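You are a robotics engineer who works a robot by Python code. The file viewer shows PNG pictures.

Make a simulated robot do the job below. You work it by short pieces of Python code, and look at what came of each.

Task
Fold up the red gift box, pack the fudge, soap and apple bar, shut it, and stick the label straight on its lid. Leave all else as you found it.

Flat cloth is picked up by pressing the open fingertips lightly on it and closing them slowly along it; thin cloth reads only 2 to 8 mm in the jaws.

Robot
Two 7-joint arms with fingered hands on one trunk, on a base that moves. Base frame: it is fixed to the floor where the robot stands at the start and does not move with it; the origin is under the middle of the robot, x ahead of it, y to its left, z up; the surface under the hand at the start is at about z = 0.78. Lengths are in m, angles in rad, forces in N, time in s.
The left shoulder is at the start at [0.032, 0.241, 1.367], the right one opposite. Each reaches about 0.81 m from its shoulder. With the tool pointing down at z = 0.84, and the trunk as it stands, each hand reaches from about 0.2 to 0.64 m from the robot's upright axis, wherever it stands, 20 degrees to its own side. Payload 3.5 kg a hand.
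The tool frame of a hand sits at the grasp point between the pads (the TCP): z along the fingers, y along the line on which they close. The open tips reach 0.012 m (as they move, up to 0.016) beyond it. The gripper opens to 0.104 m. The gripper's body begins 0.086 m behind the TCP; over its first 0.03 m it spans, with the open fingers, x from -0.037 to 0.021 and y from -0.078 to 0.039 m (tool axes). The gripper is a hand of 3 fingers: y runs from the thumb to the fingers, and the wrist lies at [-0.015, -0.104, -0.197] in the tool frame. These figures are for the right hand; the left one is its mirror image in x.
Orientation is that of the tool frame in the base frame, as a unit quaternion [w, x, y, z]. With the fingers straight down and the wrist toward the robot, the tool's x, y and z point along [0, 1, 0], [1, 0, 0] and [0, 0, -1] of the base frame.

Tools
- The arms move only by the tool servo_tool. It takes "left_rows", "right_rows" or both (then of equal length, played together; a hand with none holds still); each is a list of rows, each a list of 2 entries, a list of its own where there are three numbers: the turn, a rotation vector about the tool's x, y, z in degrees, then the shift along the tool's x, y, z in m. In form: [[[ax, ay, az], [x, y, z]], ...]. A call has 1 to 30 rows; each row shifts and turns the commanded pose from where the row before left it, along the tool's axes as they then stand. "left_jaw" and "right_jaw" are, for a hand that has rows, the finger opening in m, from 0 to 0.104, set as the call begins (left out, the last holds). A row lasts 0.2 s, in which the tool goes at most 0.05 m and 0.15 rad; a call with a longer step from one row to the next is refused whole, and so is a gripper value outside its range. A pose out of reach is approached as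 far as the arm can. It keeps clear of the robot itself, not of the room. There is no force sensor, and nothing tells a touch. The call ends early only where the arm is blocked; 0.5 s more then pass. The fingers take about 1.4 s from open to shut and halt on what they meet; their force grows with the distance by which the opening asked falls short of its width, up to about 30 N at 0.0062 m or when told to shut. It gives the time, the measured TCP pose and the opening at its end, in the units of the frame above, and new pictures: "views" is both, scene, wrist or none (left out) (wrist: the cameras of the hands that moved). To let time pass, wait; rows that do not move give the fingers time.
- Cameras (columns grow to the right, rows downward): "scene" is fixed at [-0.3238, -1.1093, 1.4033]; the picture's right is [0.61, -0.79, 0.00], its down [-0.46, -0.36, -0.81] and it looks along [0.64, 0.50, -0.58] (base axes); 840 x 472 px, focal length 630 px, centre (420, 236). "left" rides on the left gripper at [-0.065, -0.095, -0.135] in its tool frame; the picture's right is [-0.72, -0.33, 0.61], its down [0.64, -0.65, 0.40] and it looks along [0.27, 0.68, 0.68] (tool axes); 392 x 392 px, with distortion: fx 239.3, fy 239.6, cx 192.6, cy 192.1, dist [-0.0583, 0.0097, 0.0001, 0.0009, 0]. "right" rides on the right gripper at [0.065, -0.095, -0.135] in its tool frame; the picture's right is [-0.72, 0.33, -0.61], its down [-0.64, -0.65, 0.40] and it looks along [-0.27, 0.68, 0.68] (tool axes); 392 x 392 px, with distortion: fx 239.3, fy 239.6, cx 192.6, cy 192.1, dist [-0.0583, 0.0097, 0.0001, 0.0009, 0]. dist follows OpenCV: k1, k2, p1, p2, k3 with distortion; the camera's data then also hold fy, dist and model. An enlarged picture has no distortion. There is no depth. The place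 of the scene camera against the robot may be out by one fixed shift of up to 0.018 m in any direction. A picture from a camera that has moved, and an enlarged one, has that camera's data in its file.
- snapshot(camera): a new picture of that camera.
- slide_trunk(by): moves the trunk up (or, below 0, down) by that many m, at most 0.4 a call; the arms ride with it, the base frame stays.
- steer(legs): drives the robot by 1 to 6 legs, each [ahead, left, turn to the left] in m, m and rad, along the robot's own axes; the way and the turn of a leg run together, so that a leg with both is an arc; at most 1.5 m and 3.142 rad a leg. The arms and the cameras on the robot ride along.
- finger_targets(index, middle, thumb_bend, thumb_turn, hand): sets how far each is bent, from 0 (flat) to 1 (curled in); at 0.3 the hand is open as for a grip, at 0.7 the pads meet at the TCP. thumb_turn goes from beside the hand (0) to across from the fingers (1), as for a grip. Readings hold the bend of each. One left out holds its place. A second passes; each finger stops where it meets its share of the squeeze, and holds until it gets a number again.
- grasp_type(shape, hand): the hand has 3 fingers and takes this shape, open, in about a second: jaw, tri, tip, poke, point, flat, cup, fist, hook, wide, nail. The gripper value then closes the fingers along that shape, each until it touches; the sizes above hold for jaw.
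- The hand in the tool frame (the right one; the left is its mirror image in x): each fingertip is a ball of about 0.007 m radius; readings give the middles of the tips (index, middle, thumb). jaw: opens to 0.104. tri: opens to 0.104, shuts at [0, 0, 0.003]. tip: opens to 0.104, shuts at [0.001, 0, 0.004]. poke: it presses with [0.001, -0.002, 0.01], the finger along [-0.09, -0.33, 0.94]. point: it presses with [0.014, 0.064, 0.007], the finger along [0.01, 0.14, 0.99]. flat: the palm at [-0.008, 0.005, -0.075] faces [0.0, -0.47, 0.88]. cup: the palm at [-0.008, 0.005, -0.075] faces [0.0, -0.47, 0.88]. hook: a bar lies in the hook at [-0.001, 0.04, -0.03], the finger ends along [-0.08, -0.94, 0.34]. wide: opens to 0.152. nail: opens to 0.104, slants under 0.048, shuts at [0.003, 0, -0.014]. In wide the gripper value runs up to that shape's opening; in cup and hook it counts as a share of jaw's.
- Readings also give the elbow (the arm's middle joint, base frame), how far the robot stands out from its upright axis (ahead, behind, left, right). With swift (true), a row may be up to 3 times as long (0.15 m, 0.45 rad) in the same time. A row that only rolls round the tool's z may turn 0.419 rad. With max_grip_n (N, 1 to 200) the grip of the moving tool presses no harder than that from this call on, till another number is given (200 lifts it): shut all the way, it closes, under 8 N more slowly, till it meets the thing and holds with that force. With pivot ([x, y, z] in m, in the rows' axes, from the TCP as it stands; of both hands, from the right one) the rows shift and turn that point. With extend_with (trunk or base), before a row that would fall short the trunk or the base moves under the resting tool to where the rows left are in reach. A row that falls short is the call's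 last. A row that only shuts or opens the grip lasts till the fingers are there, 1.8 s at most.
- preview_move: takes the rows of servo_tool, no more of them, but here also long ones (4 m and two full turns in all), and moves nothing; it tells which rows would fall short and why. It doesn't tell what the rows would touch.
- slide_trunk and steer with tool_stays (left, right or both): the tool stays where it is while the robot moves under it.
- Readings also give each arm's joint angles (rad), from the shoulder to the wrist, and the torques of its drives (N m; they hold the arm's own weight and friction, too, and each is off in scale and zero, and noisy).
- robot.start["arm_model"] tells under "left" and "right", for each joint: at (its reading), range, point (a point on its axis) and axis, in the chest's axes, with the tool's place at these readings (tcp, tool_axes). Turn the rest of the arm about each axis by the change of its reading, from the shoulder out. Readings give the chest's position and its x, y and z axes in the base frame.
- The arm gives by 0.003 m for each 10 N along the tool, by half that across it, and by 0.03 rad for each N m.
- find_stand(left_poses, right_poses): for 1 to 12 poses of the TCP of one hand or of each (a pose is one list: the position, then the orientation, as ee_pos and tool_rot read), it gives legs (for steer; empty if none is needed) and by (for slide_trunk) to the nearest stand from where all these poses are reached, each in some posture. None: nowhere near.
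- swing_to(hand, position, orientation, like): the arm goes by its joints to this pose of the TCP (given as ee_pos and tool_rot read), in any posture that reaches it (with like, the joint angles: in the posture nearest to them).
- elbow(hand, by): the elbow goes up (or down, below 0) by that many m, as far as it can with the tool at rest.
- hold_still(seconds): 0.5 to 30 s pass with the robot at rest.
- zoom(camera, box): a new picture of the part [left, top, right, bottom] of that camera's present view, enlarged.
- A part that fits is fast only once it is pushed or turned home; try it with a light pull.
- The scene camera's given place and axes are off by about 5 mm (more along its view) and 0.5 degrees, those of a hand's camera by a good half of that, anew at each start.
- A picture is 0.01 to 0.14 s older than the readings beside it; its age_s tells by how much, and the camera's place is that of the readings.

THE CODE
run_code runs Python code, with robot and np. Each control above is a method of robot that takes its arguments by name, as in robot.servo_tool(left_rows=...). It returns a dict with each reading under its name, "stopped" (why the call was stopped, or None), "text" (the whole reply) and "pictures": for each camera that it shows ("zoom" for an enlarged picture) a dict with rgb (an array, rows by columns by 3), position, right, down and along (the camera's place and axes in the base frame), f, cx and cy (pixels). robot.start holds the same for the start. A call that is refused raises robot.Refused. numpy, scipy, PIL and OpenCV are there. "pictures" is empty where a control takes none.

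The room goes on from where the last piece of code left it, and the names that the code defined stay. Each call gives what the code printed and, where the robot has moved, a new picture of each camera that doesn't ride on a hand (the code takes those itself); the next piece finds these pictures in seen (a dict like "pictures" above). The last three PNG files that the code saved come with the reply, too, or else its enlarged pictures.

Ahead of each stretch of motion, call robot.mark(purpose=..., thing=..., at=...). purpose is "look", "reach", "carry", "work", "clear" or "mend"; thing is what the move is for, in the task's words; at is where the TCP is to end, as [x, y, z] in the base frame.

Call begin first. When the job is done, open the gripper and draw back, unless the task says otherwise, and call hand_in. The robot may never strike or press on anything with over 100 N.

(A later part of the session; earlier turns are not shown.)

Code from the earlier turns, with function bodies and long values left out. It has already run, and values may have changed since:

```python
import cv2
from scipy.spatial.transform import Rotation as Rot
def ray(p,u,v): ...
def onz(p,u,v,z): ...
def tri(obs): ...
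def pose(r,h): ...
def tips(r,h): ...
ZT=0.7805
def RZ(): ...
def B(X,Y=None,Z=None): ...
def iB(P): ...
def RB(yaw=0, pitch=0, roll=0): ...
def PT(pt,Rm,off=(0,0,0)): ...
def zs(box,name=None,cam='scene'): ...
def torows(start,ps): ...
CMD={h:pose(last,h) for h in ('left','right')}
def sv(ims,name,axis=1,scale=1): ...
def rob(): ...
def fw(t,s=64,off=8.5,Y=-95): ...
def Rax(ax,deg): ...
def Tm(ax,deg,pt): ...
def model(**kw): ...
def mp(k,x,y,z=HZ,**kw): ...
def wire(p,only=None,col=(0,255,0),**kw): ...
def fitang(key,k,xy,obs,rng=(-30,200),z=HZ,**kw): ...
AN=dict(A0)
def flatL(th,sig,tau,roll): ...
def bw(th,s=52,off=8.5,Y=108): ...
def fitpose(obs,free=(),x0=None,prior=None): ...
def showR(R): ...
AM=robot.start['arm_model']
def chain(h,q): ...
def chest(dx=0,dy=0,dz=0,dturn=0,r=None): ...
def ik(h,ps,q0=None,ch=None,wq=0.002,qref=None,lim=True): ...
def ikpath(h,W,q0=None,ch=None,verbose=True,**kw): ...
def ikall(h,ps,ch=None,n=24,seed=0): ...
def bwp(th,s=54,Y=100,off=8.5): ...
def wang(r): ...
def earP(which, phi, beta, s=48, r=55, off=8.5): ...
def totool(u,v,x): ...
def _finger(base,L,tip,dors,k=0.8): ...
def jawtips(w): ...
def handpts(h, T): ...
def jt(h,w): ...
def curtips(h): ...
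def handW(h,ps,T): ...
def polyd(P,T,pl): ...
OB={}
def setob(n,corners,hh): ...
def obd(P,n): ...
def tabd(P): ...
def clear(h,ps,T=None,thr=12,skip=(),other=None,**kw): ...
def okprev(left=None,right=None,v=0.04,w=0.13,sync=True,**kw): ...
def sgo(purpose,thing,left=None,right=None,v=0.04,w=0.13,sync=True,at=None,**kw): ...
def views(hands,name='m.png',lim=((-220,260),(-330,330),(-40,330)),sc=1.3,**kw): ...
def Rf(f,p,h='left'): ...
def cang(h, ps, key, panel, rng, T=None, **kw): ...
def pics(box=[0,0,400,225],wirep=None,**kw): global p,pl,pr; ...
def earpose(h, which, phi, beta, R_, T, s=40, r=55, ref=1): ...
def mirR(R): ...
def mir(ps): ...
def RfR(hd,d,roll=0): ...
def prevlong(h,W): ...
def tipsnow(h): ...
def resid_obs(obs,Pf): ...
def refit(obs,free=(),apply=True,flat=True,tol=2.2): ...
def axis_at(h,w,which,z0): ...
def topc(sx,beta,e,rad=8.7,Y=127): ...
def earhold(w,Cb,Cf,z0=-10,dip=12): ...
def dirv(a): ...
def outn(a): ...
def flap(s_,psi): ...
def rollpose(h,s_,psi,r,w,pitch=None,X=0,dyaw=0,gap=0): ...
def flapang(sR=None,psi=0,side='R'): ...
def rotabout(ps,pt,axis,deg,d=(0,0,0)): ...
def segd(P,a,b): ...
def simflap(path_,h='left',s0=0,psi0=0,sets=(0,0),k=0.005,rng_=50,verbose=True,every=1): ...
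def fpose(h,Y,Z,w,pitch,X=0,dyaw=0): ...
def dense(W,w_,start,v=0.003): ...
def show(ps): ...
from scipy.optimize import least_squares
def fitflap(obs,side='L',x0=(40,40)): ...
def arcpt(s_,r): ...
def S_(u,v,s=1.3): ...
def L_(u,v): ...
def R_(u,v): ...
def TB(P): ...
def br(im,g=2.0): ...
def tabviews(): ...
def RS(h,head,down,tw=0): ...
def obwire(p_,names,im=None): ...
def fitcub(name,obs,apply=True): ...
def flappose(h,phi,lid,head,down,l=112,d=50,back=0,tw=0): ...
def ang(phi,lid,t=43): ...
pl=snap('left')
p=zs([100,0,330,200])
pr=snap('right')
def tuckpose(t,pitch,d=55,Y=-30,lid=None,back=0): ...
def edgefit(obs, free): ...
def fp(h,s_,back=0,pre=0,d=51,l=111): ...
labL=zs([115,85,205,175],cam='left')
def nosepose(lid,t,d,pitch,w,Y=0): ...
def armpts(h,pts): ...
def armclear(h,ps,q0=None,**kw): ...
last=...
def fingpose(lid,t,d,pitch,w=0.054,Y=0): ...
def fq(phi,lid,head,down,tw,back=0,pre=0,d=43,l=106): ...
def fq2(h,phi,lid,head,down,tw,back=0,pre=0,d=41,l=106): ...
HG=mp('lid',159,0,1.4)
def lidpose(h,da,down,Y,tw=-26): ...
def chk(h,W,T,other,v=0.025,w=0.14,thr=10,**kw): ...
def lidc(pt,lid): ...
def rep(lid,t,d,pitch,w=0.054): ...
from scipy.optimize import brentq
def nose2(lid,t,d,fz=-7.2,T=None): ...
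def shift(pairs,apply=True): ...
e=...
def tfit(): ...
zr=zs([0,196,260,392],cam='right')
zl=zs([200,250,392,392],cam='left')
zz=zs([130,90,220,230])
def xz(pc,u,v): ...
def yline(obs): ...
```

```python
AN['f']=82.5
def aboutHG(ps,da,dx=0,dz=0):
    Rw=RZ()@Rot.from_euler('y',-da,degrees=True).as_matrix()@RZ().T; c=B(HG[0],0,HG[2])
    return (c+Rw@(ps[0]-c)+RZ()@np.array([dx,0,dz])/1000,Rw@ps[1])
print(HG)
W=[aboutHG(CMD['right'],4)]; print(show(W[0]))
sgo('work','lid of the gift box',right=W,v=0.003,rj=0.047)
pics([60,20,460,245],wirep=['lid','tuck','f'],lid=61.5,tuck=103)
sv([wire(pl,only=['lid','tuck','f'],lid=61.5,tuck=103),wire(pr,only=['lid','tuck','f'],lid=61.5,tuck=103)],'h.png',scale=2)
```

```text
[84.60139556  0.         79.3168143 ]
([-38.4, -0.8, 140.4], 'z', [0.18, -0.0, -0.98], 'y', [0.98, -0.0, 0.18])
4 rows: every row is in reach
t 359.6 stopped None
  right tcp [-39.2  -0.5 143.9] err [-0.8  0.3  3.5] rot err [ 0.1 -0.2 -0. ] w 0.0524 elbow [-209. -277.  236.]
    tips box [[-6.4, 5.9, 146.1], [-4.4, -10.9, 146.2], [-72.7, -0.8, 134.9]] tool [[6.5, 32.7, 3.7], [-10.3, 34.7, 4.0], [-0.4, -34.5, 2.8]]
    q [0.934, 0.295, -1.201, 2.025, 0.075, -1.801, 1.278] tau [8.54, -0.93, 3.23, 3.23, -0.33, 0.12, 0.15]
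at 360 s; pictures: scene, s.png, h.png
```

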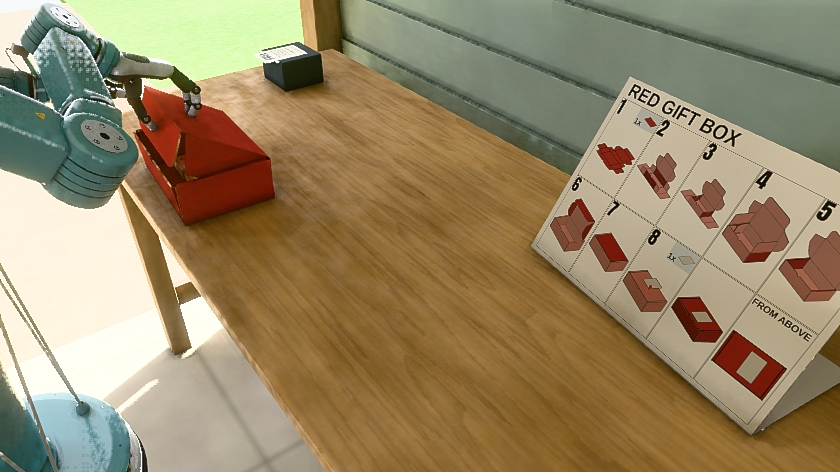

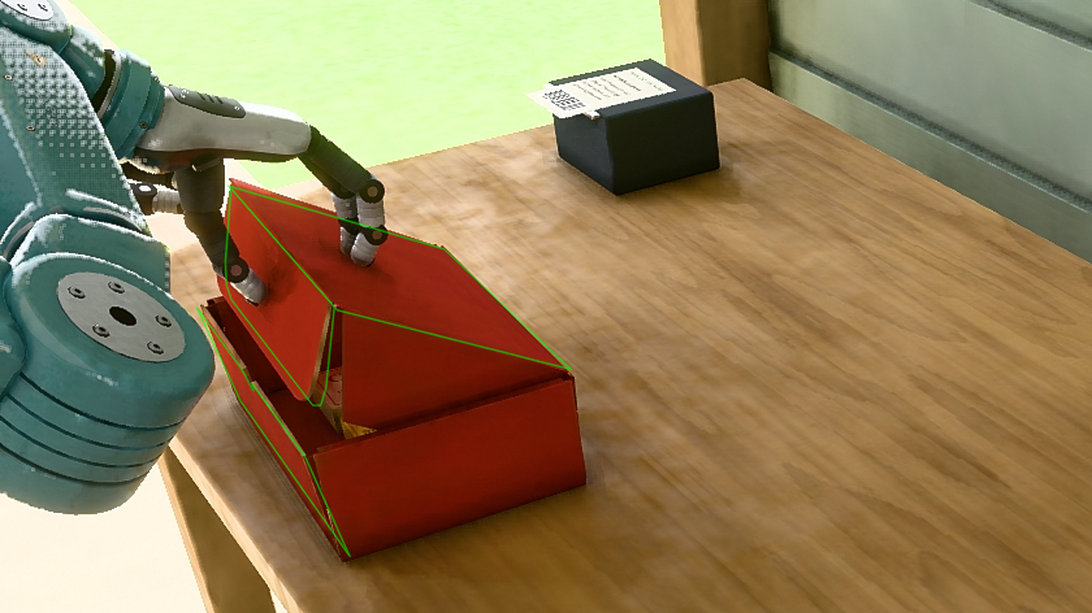

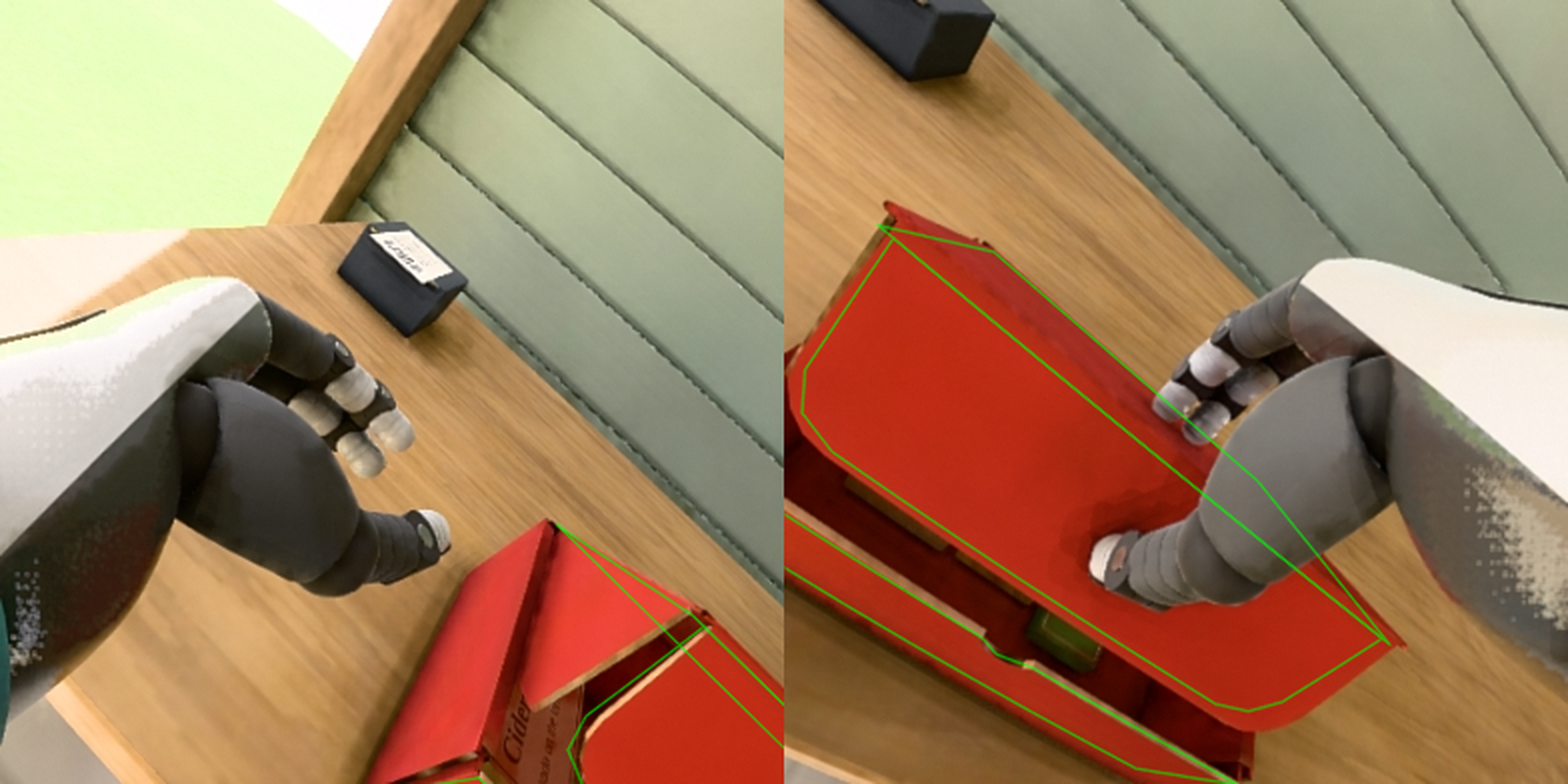

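```python
zr=zs([0,196,260,392],cam='right'); zl=zs([200,250,392,392],cam='left'); zz=zs([130,90,220,230])
sv([zr['rgb']],'a.png',scale=2.2); sv([zl['rgb']],'b.png',scale=2.2); sv([zz['rgb']],'c.png',scale=1.5)
print(last['text'])
```

```text
t: 359.6
left_ee_pos: [0.2644, 0.0703, 0.9048]
left_tool_rot: [0.517, 0.354, 0.709, -0.325]
left_grip_width: 0.0281
left_shape: jaw
left_bend: [0.6, 0.6, 0.59, 1.0]
left_fingertips: [[-0.0058, 0.0212, 0.0046], [0.0112, 0.0201, 0.0047], [-0.0006, -0.0214, 0.0028]]
left_joint angles: [-0.042, 0.709, -0.56, 2.154, -0.661, -0.7, 2.712]
left_joint torques: [3.89, 4.59, 2.84, 4.59, -0.53, 0.32, 0.03]
left_elbow: [-0.0866, 0.4076, 0.9727]
right_ee_pos: [0.2206, -0.1412, 0.9244]
right_tool_rot: [0.074, 0.805, 0.587, 0.052]
right_grip_width: 0.0524
right_shape: jaw
right_bend: [0.5, 0.49, 0.5, 1.0]
right_fingertips: [[0.0065, 0.0327, 0.0037], [-0.0103, 0.0347, 0.004], [-0.0004, -0.0345, 0.0028]]
right_joint angles: [0.934, 0.295, -1.201, 2.025, 0.075, -1.801, 1.278]
right_joint torques: [8.54, -0.93, 3.23, 3.23, -0.33, 0.12, 0.15]
right_elbow: [-0.0248, -0.3535, 1.0162]
right joints allow a turn about the tool's z of: [0.349, -4.363]
trunk travel left (down, up): [-0.307, 0.447]
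robot x, y, heading: [-0.2318, 0.0055, -0.236]
stands out: [0.535, 0.24, 0.5, 0.366]
chest position: [-0.1896, -0.0063, 1.2136]
chest axes: [[0.9657, -0.2297, -0.1208], [0.2314, 0.9729, 0.0], [0.1175, -0.0279, 0.9927]]
at 360 s; pictures: a.png, b.png, c.png
```

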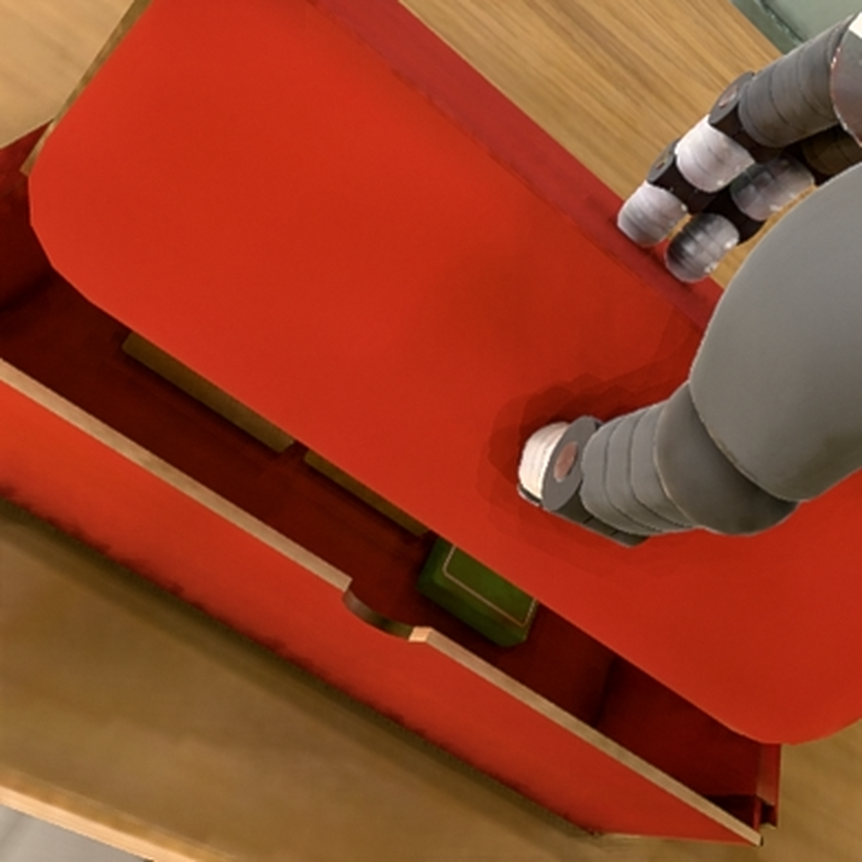

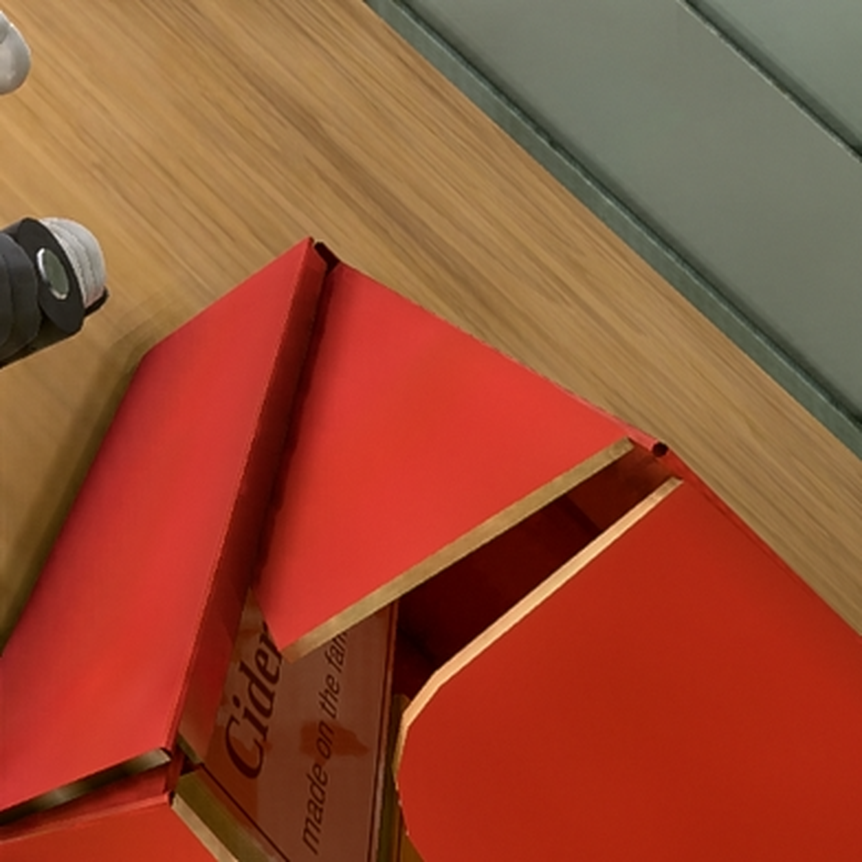

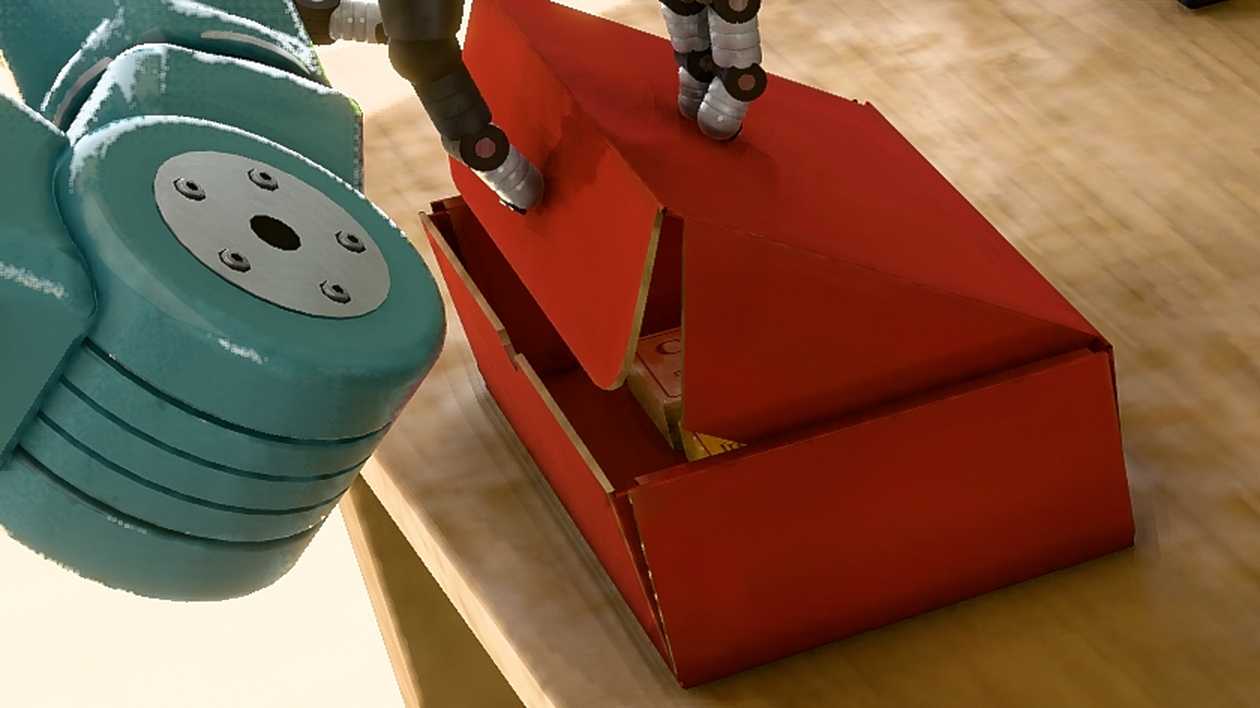

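```python
tp=yline([xz(zr,92/2.2,302/2.2),xz(zr,432/2.2,531/2.2),xz(zr,742/2.2,732/2.2),xz(zl,408/2.2,838/2.2),xz(zz,594/1.5,382/1.5)]); print(tp)
print('X at wall top',HG[0]-np.hypot(tp[0][0]-HG[0],tp[0][1]-HG[2]),'angle to go',np.degrees(np.arctan2(tp[0][1]-79,HG[0]-tp[0][0])))
for uv in [(0,358),(352,579),(430,628),(762,836)]: print('wall inner R',iB(onz(zr,uv[0]/2.2,uv[1]/2.2,ZT+.079)).round(1))
AN['lid']=60.5; tfit()
```

```text
(array([-81.5, 102.4]), array([ 1.3, -0.2, -0.5, -0.2, -0.4]))
X at wall top -83.09627010421616 angle to go 8.018932131376213
wall inner R [-87.2  94.6  79. ]
wall inner R [-88.6  10.8  79. ]
wall inner R [-89.  -11.2  79. ]
wall inner R [ -90.9 -124.    79. ]
tuck 96.6 thumb [35.8 -0.8 -7.5] fing [112.6   5.9  -6.8] [111.  -10.9  -7.9] tip [-81.5   0.   99.1]
at 360 s; pictures: none, as the robot has not moved
```

```python
W=[aboutHG(CMD['right'],a) for a in (5,10,14.5)]
ps=aboutHG(pose(last,'right'),14.5); print(show(ps),clear('right',ps,thr=12,lid=75))
sgo('work','lid of the gift box',right=W,v=0.007)
pics([60,20,460,245],wirep=['lid','tuck','f'],lid=75)
```

```text
([-51.5, -0.5, 110.8], 'z', [0.42, -0.0, -0.91], 'y', [0.91, -0.0, 0.42]) {'lid': 'i3 -0', 'tuck': 't3 0'}
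5 rows: every row is in reach
t 361.0 stopped None
  right tcp [-49.5  -0.2 108.4] err [0.3 0.6 0.8] rot err [-0.1 -0.2 -0.2] w 0.0525 elbow [-228. -291.  210.]
    tips box [[-18.3, 6.3, 118.8], [-16.4, -10.5, 119.5], [-79.6, -0.6, 91.3]] tool [[6.5, 32.7, 3.7], [-10.3, 34.7, 4.0], [-0.4, -34.5, 2.8]]
    q [0.852, 0.337, -1.426, 2.033, -0.311, -1.717, 1.436] tau [8.22, -0.84, 3.4, 3.25, -0.54, 0.11, 0.18]
at 361 s; pictures: scene, s.png, h.png
```

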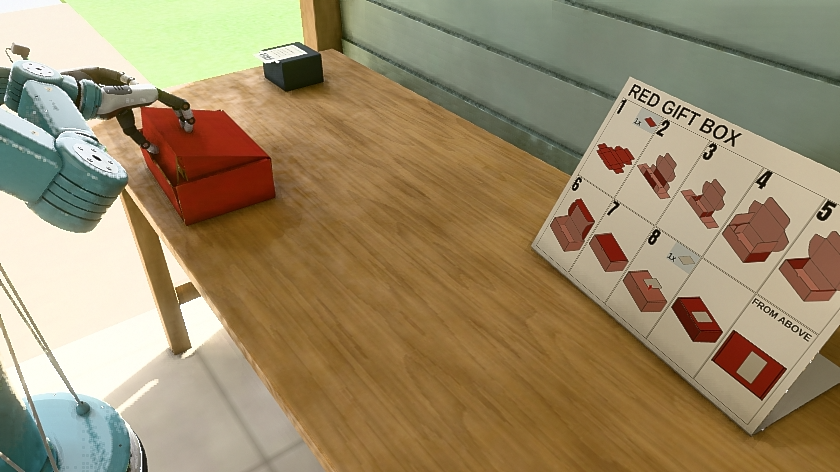

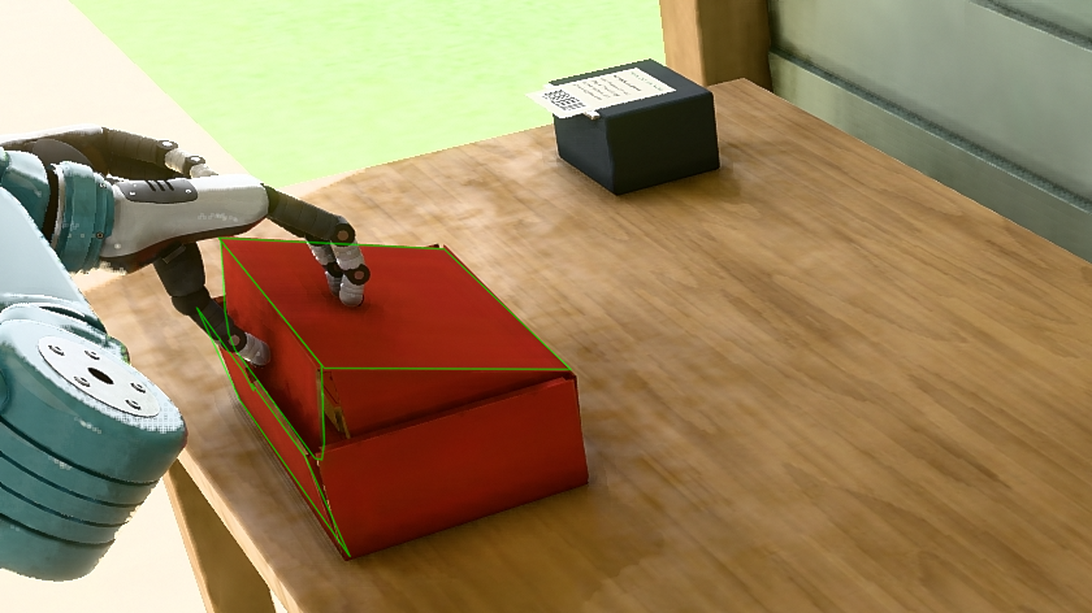

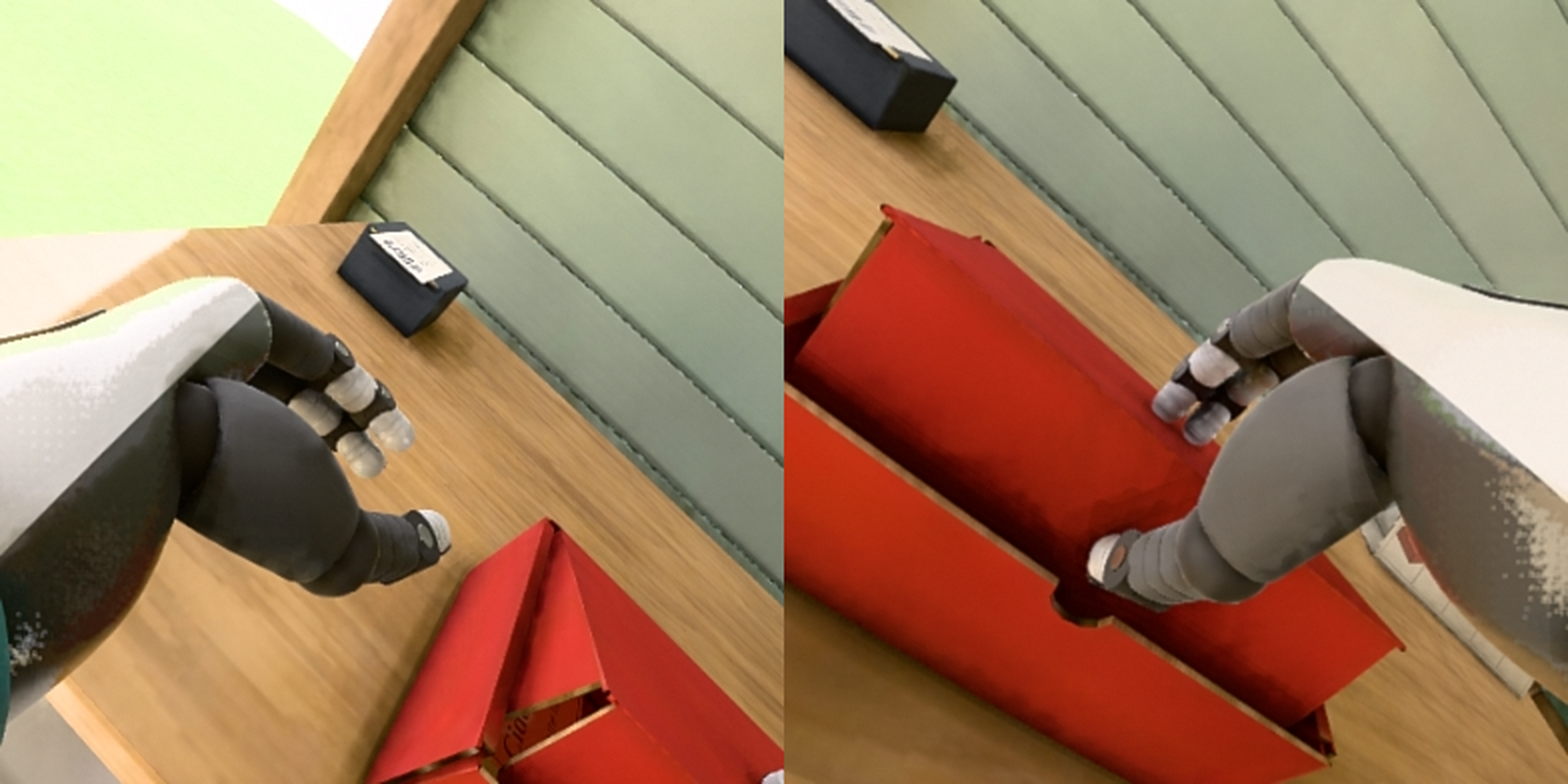

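```python
AN['lid']=75
Tn=curtips('right'); F=(Tn[0]+Tn[1])/2; f0=iB(CMD['right'][0]+CMD['right'][1]@F/1000); print(f0)
def fp(da,pitch):
    v=f0-HG; c,s_=np.cos(np.radians(da)),np.sin(np.radians(da))
    return PT((HG[0]+v[0]*c-v[2]*s_,f0[1],HG[2]+v[0]*s_+v[2]*c),RB(0,pitch,0),F)
W=[fp(3,15),fp(9,3),fp(14,-2),fp(18.5,-4)]
for ps,da in zip(W,(3,9,14,18.5)):
    print(show(ps)[0],iB(ps[0]+Tn@ps[1].T/1000).round(1).tolist(),clear('right',ps,thr=10,lid=75+da,tuck=96-da*.5))
sgo('work','lid of the gift box',right=W,v=0.007,w=0.1)
pics([60,20,460,245],wirep=['lid','f'],lid=93)
```

```text
[-17.62531452  -2.77016546 118.35409631]
[-53.1, -0.9, 107.9] [[-20.5, 5.6, 112.8], [-18.5, -11.2, 113.1], [-85.7, -1.3, 96.3]] {'lid': 'i3 -3', 'tuck': 't3 4'}
[-56.3, -0.9, 104.0] [[-23.5, 5.6, 102.0], [-21.5, -11.2, 101.8], [-90.6, -1.3, 99.4]] {'lid': 'i3 -2', 'tuck': 't3 10'}
[-57.6, -0.9, 97.5] [[-25.0, 5.6, 92.6], [-23.0, -11.2, 92.3], [-92.2, -1.3, 95.9]] {'lid': 'm3 -3'}
[-58.1, -0.9, 90.1] [[-25.7, 5.6, 84.1], [-23.7, -11.2, 83.7], [-92.7, -1.3, 89.7]] {'f': 't3 8', 'lid': 'm3 -3'}
6 rows: every row is in reach
t 362.7 stopped None
  right tcp [-59.8  -0.   91.8] err [-1.8  0.8  1.7] rot err [-0.1 -0.1 -0. ] w 0.0437 elbow [-216. -278.  224.]
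    tips box [[-30.1, 6.4, 85.5], [-30.3, -11.3, 85.8], [-91.4, -0.2, 91.3]] tool [[6.4, 30.1, 4.2], [-11.3, 29.9, 4.0], [-0.2, -31.4, 2.7]]
    q [0.887, 0.281, -1.148, 1.904, 0.274, -1.754, 1.251] tau [9.27, -1.15, 3.29, 3.85, -0.44, 0.23, 0.19]
at 363 s; pictures: scene, s.png, h.png
```

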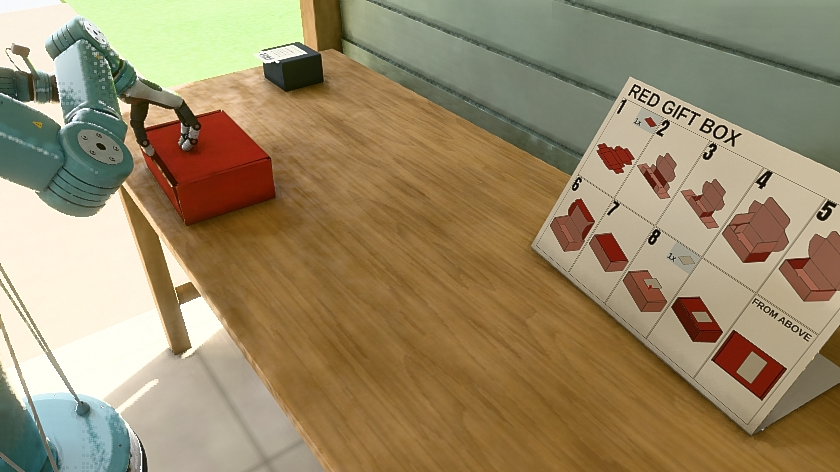

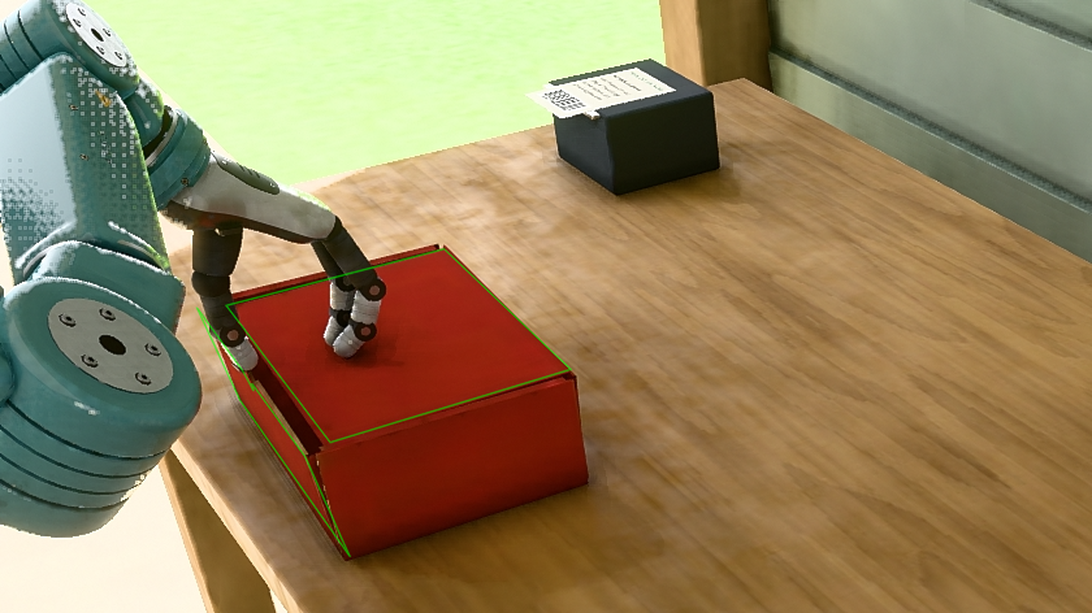

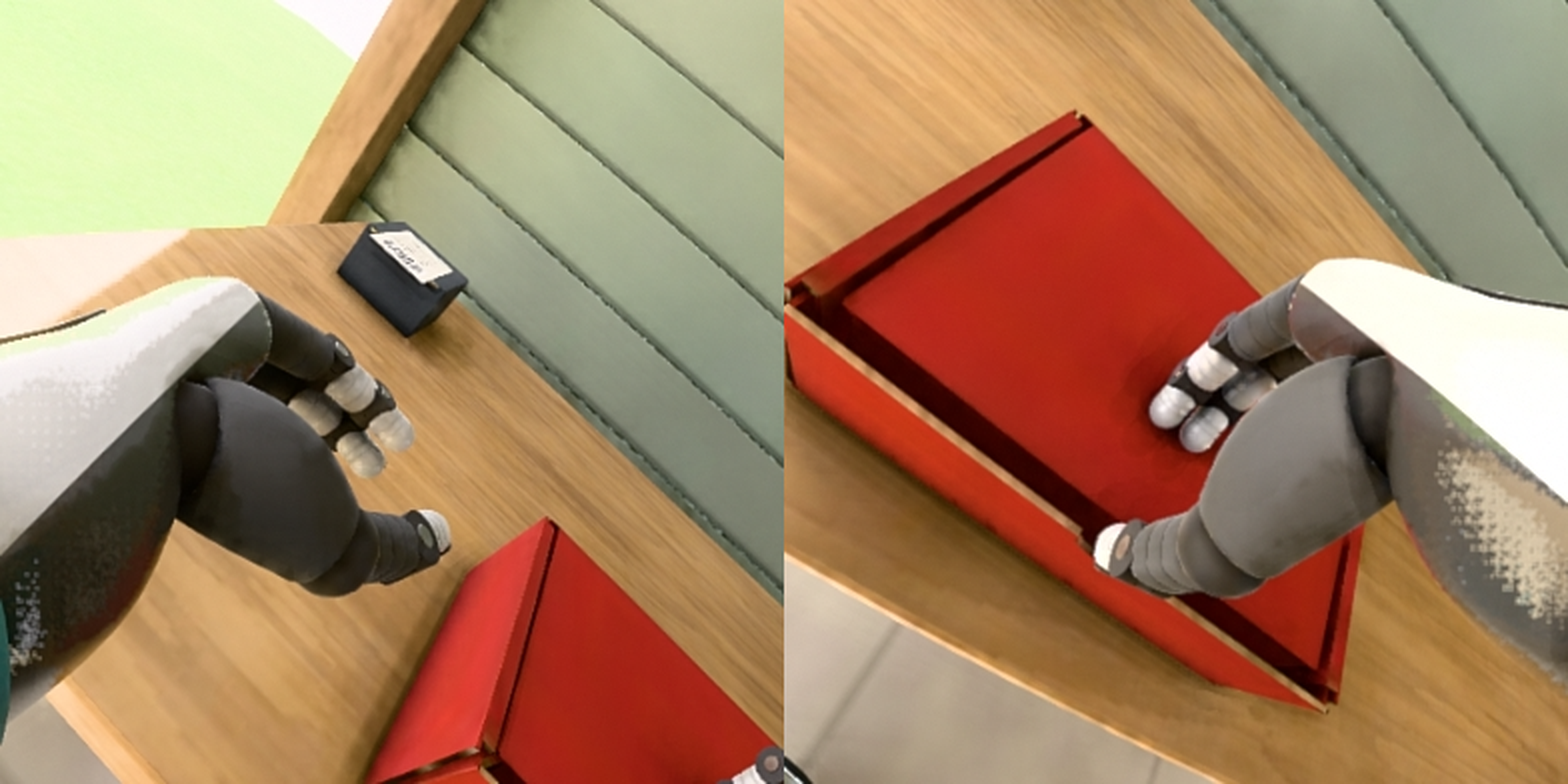

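```python
AN.update(lid=93.7,tuck=87)
zS=zs([245,36,315,76]); zC=zs([700,295,810,410]); zL=zs([160,100,245,175],cam='left')
sv([zS['rgb']],'a.png',scale=1.5); sv([zC['rgb']],'b.png',scale=1.5); sv([zL['rgb'],labL['rgb']],'c.png',scale=2)
print(OB['disp'], rob())
```

```text
(array([0.70546019, 0.08238176]), np.float64(-0.2213901253888281), (np.float64(52.00000000000001), np.float64(51.50000000000001)), 80) (array([-515.,    2.]), np.float64(4.2))
at 363 s; pictures: a.png, b.png, c.png
```

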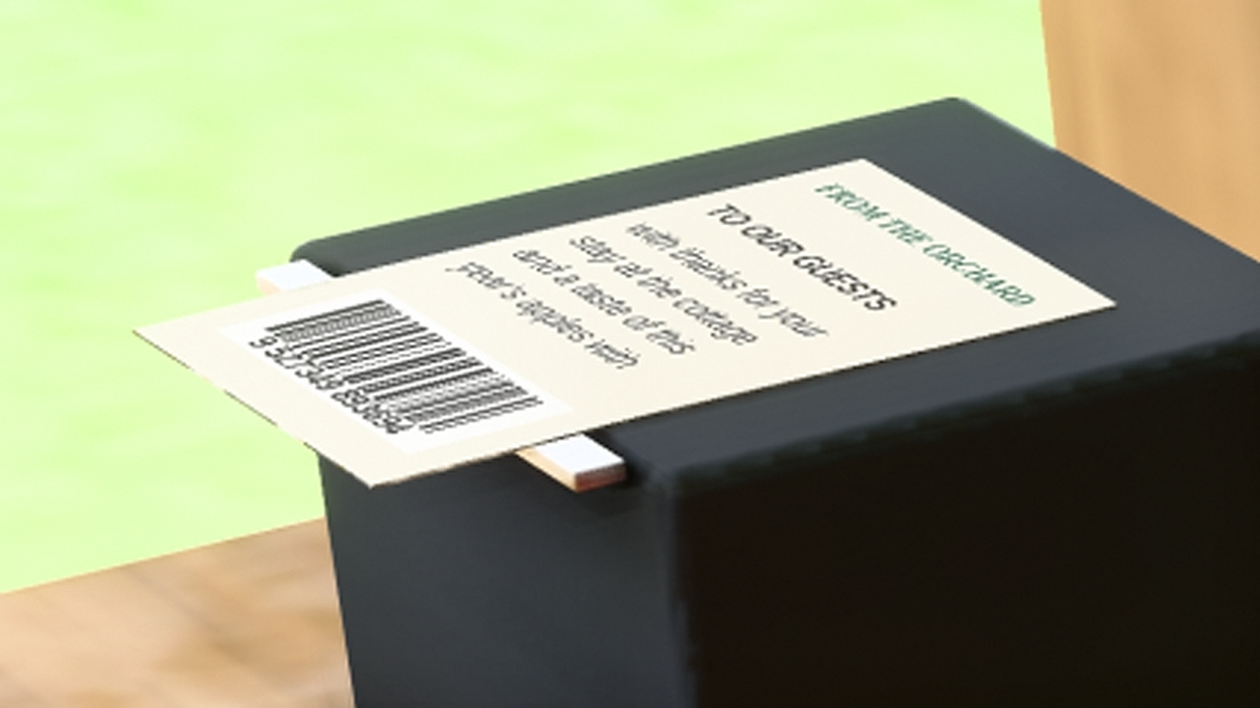

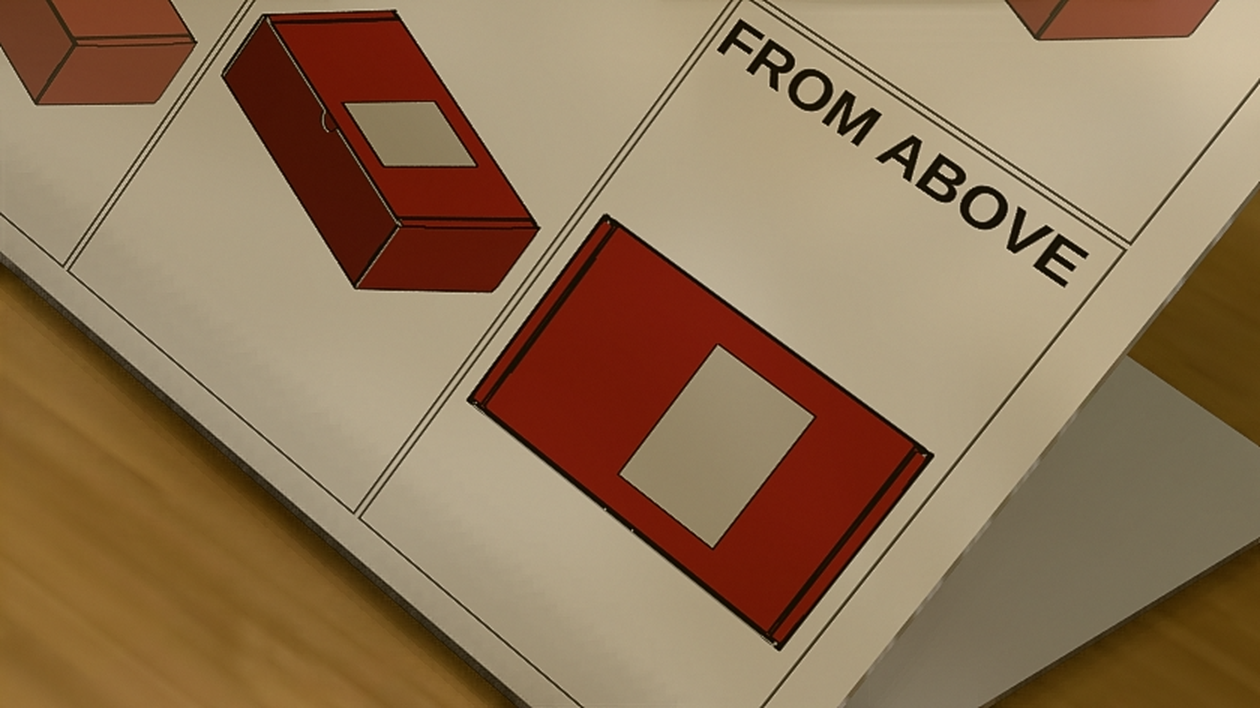

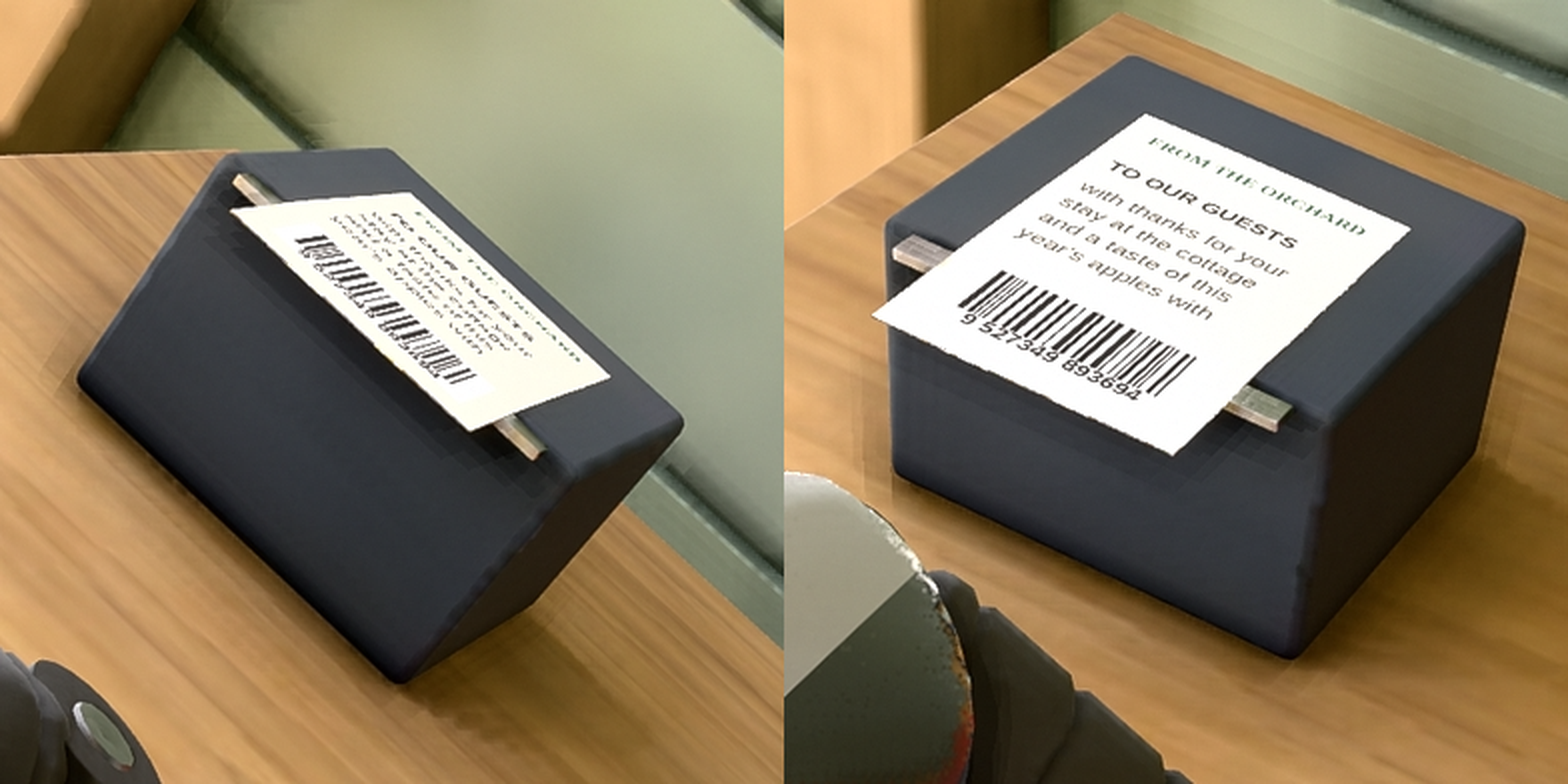

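```python
cS={'FL':(862,158),'FR':(1117,304),'NR':(371,487),'NL':(132,330)}
cL={'FL':(412,192),'FR':(610,378),'NR':(471,431),'NL':(230,210)}
cO={'FL':(1145,113),'FR':(1411,229),'NR':(1173,456),'NL':(872,316)}
LC={}
for k in cS:
    ob=[(zS,cS[k][0]/1.5,cS[k][1]/1.5),(zL,cL[k][0]/2,cL[k][1]/2),(labL,(cO[k][0]-784)/2,cO[k][1]/2)]
    t_=tri(ob); LC[k]=t_[0] if isinstance(t_,tuple) else t_; print(k,iB(LC[k]).round(1),t_[1:] if isinstance(t_,tuple) else '')
print([round(np.linalg.norm(LC[a]-LC[b])*1000,1) for a,b in (('FL','FR'),('NL','NR'),('FL','NL'),('FR','NR'))])
ax=iB((LC['FL']+LC['FR'])/2)-iB((LC['NL']+LC['NR'])/2); print('yaw',np.degrees(np.arctan2(ax[1],ax[0])),ax)
for nm,ob in (('bar front right top',[(zS,577/1.5,478/1.5),(zL,541/2,452/2),(labL,(1279-784)/2,422/2)]),('bar back right top',[(zS,625/1.5,466/1.5),(labL,(1293-784)/2,404/2)]),('bar front left top',[(zS,256/1.5,271/1.5),(zL,236/2,176/2),(labL,(893-784)/2,247/2)]),('disp FR bottom',[(zL,403/2,686/2),(labL,(1292-784)/2,661/2)])):
    t_=tri(ob); print(nm,iB(t_[0] if isinstance(t_,tuple) else t_).round(1))
# card
src=np.float32([(605,214),(934,456),(779,651),(467,400)]); dst=np.float32([(82,126.5),(82,-126.5),(-82,-126.5),(-82,126.5)])
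Hc=cv2.getPerspectiveTransform(src,dst); print(cv2.perspectiveTransform(np.float32([[(718,344),(816,417),(713,549),(618,474),(619,520)]]),Hc).round(1))
```

```text
FL [380.3 404.4  76.7] ([0.001160006838323027, 0.0004060043445796611, 0.00098465161886529],)
FR [383.2 329.1  75.9] ([0.0007247910154299189, 0.00026518632475396747, 0.0009252920997478845],)
NR [269.8 325.6  75.1] ([0.0006389591993726483, 0.00034186130472062964, 0.0006988008549323068],)
NL [267.7 401.7  75. ] ([0.0007025696881157779, 8.696209326686196e-05, 0.0007609971940940699],)
[np.float64(75.3), np.float64(76.1), np.float64(112.7), np.float64(113.5)]
yaw 1.5769791351212108 [113.00618433   3.11110888   1.2888173 ]
bar front right top [295.  314.6  74.8]
bar back right top [302.8 316.   74.3]
bar front left top [291.7 414.5  74.7]
disp FR bottom [303.9 305.8   3.2]
[[[ 56.5  17.4]
  [ 56.6 -57.7]
  [-56.  -57.7]
  [-56.2  17.8]
  [-80.8  -0.4]]]
at 363 s; pictures: none, as the robot has not moved
```

```python
rgL=np.array(AM['left']['range']); rgR=np.array(AM['right']['range'])
def best(h,ps,ch,q0,n=6):
    rg=np.array(AM[h]['range']); mid=rg.mean(1); hw=(rg[:,1]-rg[:,0])/2; c,C=ch; pt=C.T@(ps[0]-c); Rt=C.T@ps[1]
    def res(q):
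        _,p_,R_=chain(h,q); return np.r_[(p_-pt),0.2*Rot.from_matrix(R_@Rt.T).as_rotvec(),0.002*((q-mid)/hw)**3]
    s=least_squares(res,np.clip(q0,rg[:,0]+.01,rg[:,1]-.01),bounds=(rg[:,0],rg[:,1]),xtol=1e-4,ftol=1e-6)
    pts,_,_=chain(h,s.x); return s.x,np.linalg.norm(s.fun[:6])*1000,iB(pts@C.T+c),np.minimum(s.x-rg[:,0],rg[:,1]-s.x).min()
q0=np.array([0.5,0.3,-0.6,1.6,-0.3,-0.5,1.0])
PA=lambda pi,yaw=1.6:(B(280,364,77),RB(yaw,pi,0)); PP=lambda pi,yaw=0:(B(-41,-20,100),RB(yaw,pi,0))
for dx,dy,dz in [(0,0,0),(0,0,-100),(60,100,-100),(60,150,-150),(100,0,0),(100,100,0),(100,100,-80),(150,0,0),(150,100,0),(200,0,0),(200,100,0)]:
    ch=chest(dx,dy,dz); o=[]
    for ps in (PA(55),PA(65),PP(62),PP(75)):
        q,e,pts,m=best('left',ps,ch,q0); o.append('e%4.0f m%.2f elbZ%4.0f'%(e,m,pts[3][2]))
    print((dx,dy,dz),' | '.join(o))
```

```text
(0, 0, 0) e  46 m0.16 elbZ 281 | e  60 m0.16 elbZ 271 | e   0 m0.47 elbZ 140 | e   0 m0.43 elbZ 144
(0, 0, -100) e   6 m0.17 elbZ 214 | e  18 m0.16 elbZ 200 | e   0 m0.47 elbZ  43 | e   0 m0.49 elbZ  45
(60, 100, -100) e   0 m0.70 elbZ 116 | e   0 m0.69 elbZ 118 | e   0 m0.20 elbZ  50 | e   0 m0.21 elbZ  50
(60, 150, -150) e   0 m0.74 elbZ  92 | e   0 m0.70 elbZ  79 | e   0 m0.01 elbZ  30 | e   0 m0.04 elbZ  25
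(100, 0, 0) e   0 m0.80 elbZ 214 | e   0 m0.47 elbZ 222 | e   0 m0.52 elbZ 127 | e   0 m0.50 elbZ 128
(100, 100, 0) e   0 m0.69 elbZ 213 | e   0 m0.67 elbZ 204 | e   0 m0.21 elbZ 141 | e   0 m0.16 elbZ 147
(100, 100, -80) e   0 m0.74 elbZ 111 | e   0 m0.73 elbZ 110 | e   0 m0.21 elbZ  61 | e   0 m0.22 elbZ  62
(150, 0, 0) e   0 m0.87 elbZ 182 | e   0 m0.89 elbZ 192 | e   0 m0.55 elbZ 129 | e   0 m0.53 elbZ 127
(150, 100, 0) e   0 m0.71 elbZ 163 | e   0 m0.77 elbZ 176 | e   0 m0.23 elbZ 138 | e   0 m0.19 elbZ 141
(200, 0, 0) e   0 m0.86 elbZ 163 | e   0 m0.94 elbZ 176 | e   0 m0.57 elbZ 134 | e   0 m0.55 elbZ 130
(200, 100, 0) e   0 m0.76 elbZ 151 | e   0 m0.81 elbZ 160 | e   0 m0.25 elbZ 140 | e   0 m0.21 elbZ 141
at 363 s; pictures: none, as the robot has not moved
```

```python
def P7(ps):
    q=Rot.from_matrix(ps[1]).as_quat(); return [*map(float,ps[0]),float(q[3]),float(q[0]),float(q[1]),float(q[2])]
RP=(B(45,-20,92),RB(60,0,0))
for nm,L in (('pick',[PA(62)]),('place',[PP(72)]),('both',[PA(62),(B(285,364,125),RB(1.6,62,0)),PP(72)])):
    r=robot.find_stand(left_poses=[P7(x) for x in L],right_poses=[P7(RP)]*len(L)) ; print(nm,r['text'])
```

```text
pick legs: []
by: -0.3
place legs: [[0.075, 0.0, 0.0]]
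by: 0.0
both legs: [[0.0, 0.15, 0.0], [0.0, 0.0, -0.262]]
by: -0.2
at 363 s; pictures: scene
```

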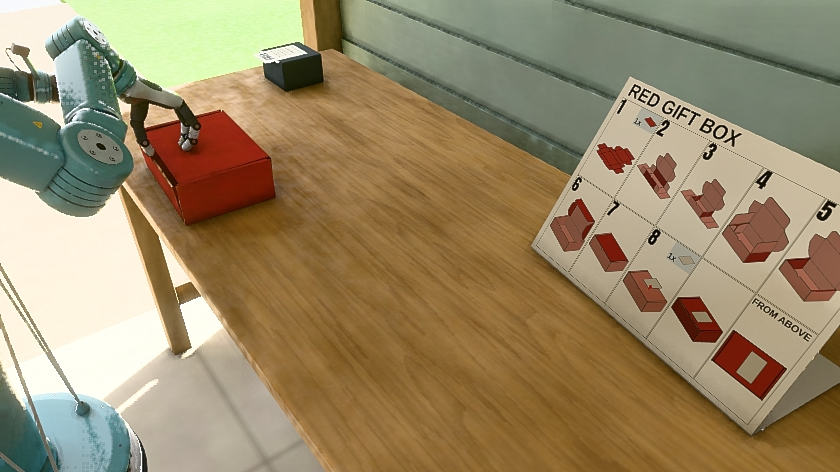

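```python
def sh(ps,dx,dy=0,dz=0): return (ps[0]-RZ()@np.array([dx,dy,dz])/1000,ps[1])
for dx,dy in [(0,0),(80,0),(110,0),(140,0),(170,0),(110,50),(140,50)]:
    o=[]
    for nm,kw in (('pick62',{'left_poses':[P7(sh(PA(62),dx,dy))]}),('place62',{'left_poses':[P7(sh(PP(62),dx,dy))]}),('place75',{'left_poses':[P7(sh(PP(75),dx,dy))]}),('R',{'right_poses':[P7(sh(RP,dx,dy))]})):
        r=robot.find_stand(**kw); o.append(nm+': '+('ok' if not r['legs'] and abs(r['by'])<1e-6 else r['text'].replace('\n',' ')))
    print((dx,dy),' | '.join(o))
```

```text
(0, 0) pick62: legs: [] by: -0.3 | place62: ok | place75: legs: [[0.0, -0.075, 0.0]] by: 0.0 | R: legs: [] by: -0.1
(80, 0) pick62: legs: [] by: -0.2 | place62: ok | place75: ok | R: ok
(110, 0) pick62: legs: [] by: -0.2 | place62: ok | place75: ok | R: ok
(140, 0) pick62: legs: [] by: -0.1 | place62: legs: [[0.0, -0.075, 0.0]] by: 0.0 | place75: legs: [[0.0, -0.075, 0.0]] by: 0.0 | R: ok
(170, 0) pick62: legs: [] by: -0.1 | place62: legs: [[-0.075, 0.0, 0.0]] by: 0.0 | place75: legs: [[-0.075, 0.0, 0.0]] by: 0.0 | R: ok
(110, 50) pick62: legs: [] by: -0.1 | place62: legs: [[0.0, -0.075, 0.0]] by: 0.0 | place75: legs: [[0.0, -0.075, 0.0]] by: 0.0 | R: ok
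(140, 50) pick62: legs: [] by: -0.1 | place62: legs: [[-0.075, 0.0, 0.0]] by: 0.0 | place75: legs: [[-0.075, -0.075, 0.0]] by: 0.0 | R: ok
at 363 s; pictures: scene
```

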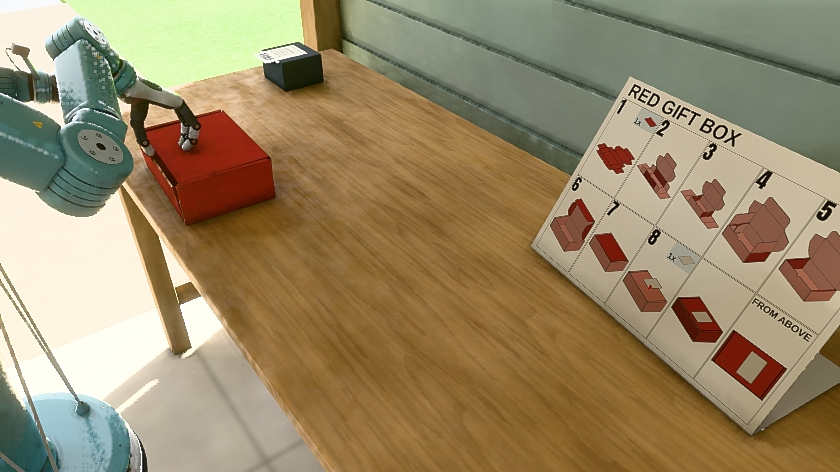

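```python
def pv(h,W,n=8):
    ps=[CMD[h]]+W; P=[]
    for a,b in zip(ps[:-1],ps[1:]):
        for t in np.linspace(0,1,n+1)[1:]:
            P.append((a[0]*(1-t)+b[0]*t,a[1]@Rot.from_rotvec(Rot.from_matrix(a[1].T@b[1]).as_rotvec()*t).as_matrix()))
    t=robot.preview_move(**{h+'_rows':torows(CMD[h],P)})['text']; return t.split('\n')[0] if 'short' not in t else t[:500]
for dx,dy in [(110,0),(110,30),(125,0),(140,0),(170,0)]:
    print((dx,dy),'pick',pv('left',[sh((B(150,330,110),RB(0,62,0)),dx,dy),sh(PA(62),dx,dy),sh((B(290,364,130),RB(1.6,62,0)),dx,dy)]))
```

```text
(110, 0) pick every row is in reach
(110, 30) pick every row is in reach
(125, 0) pick every row is in reach
(140, 0) pick every row is in reach
(170, 0) pick every row is in reach
at 363 s; pictures: scene
```

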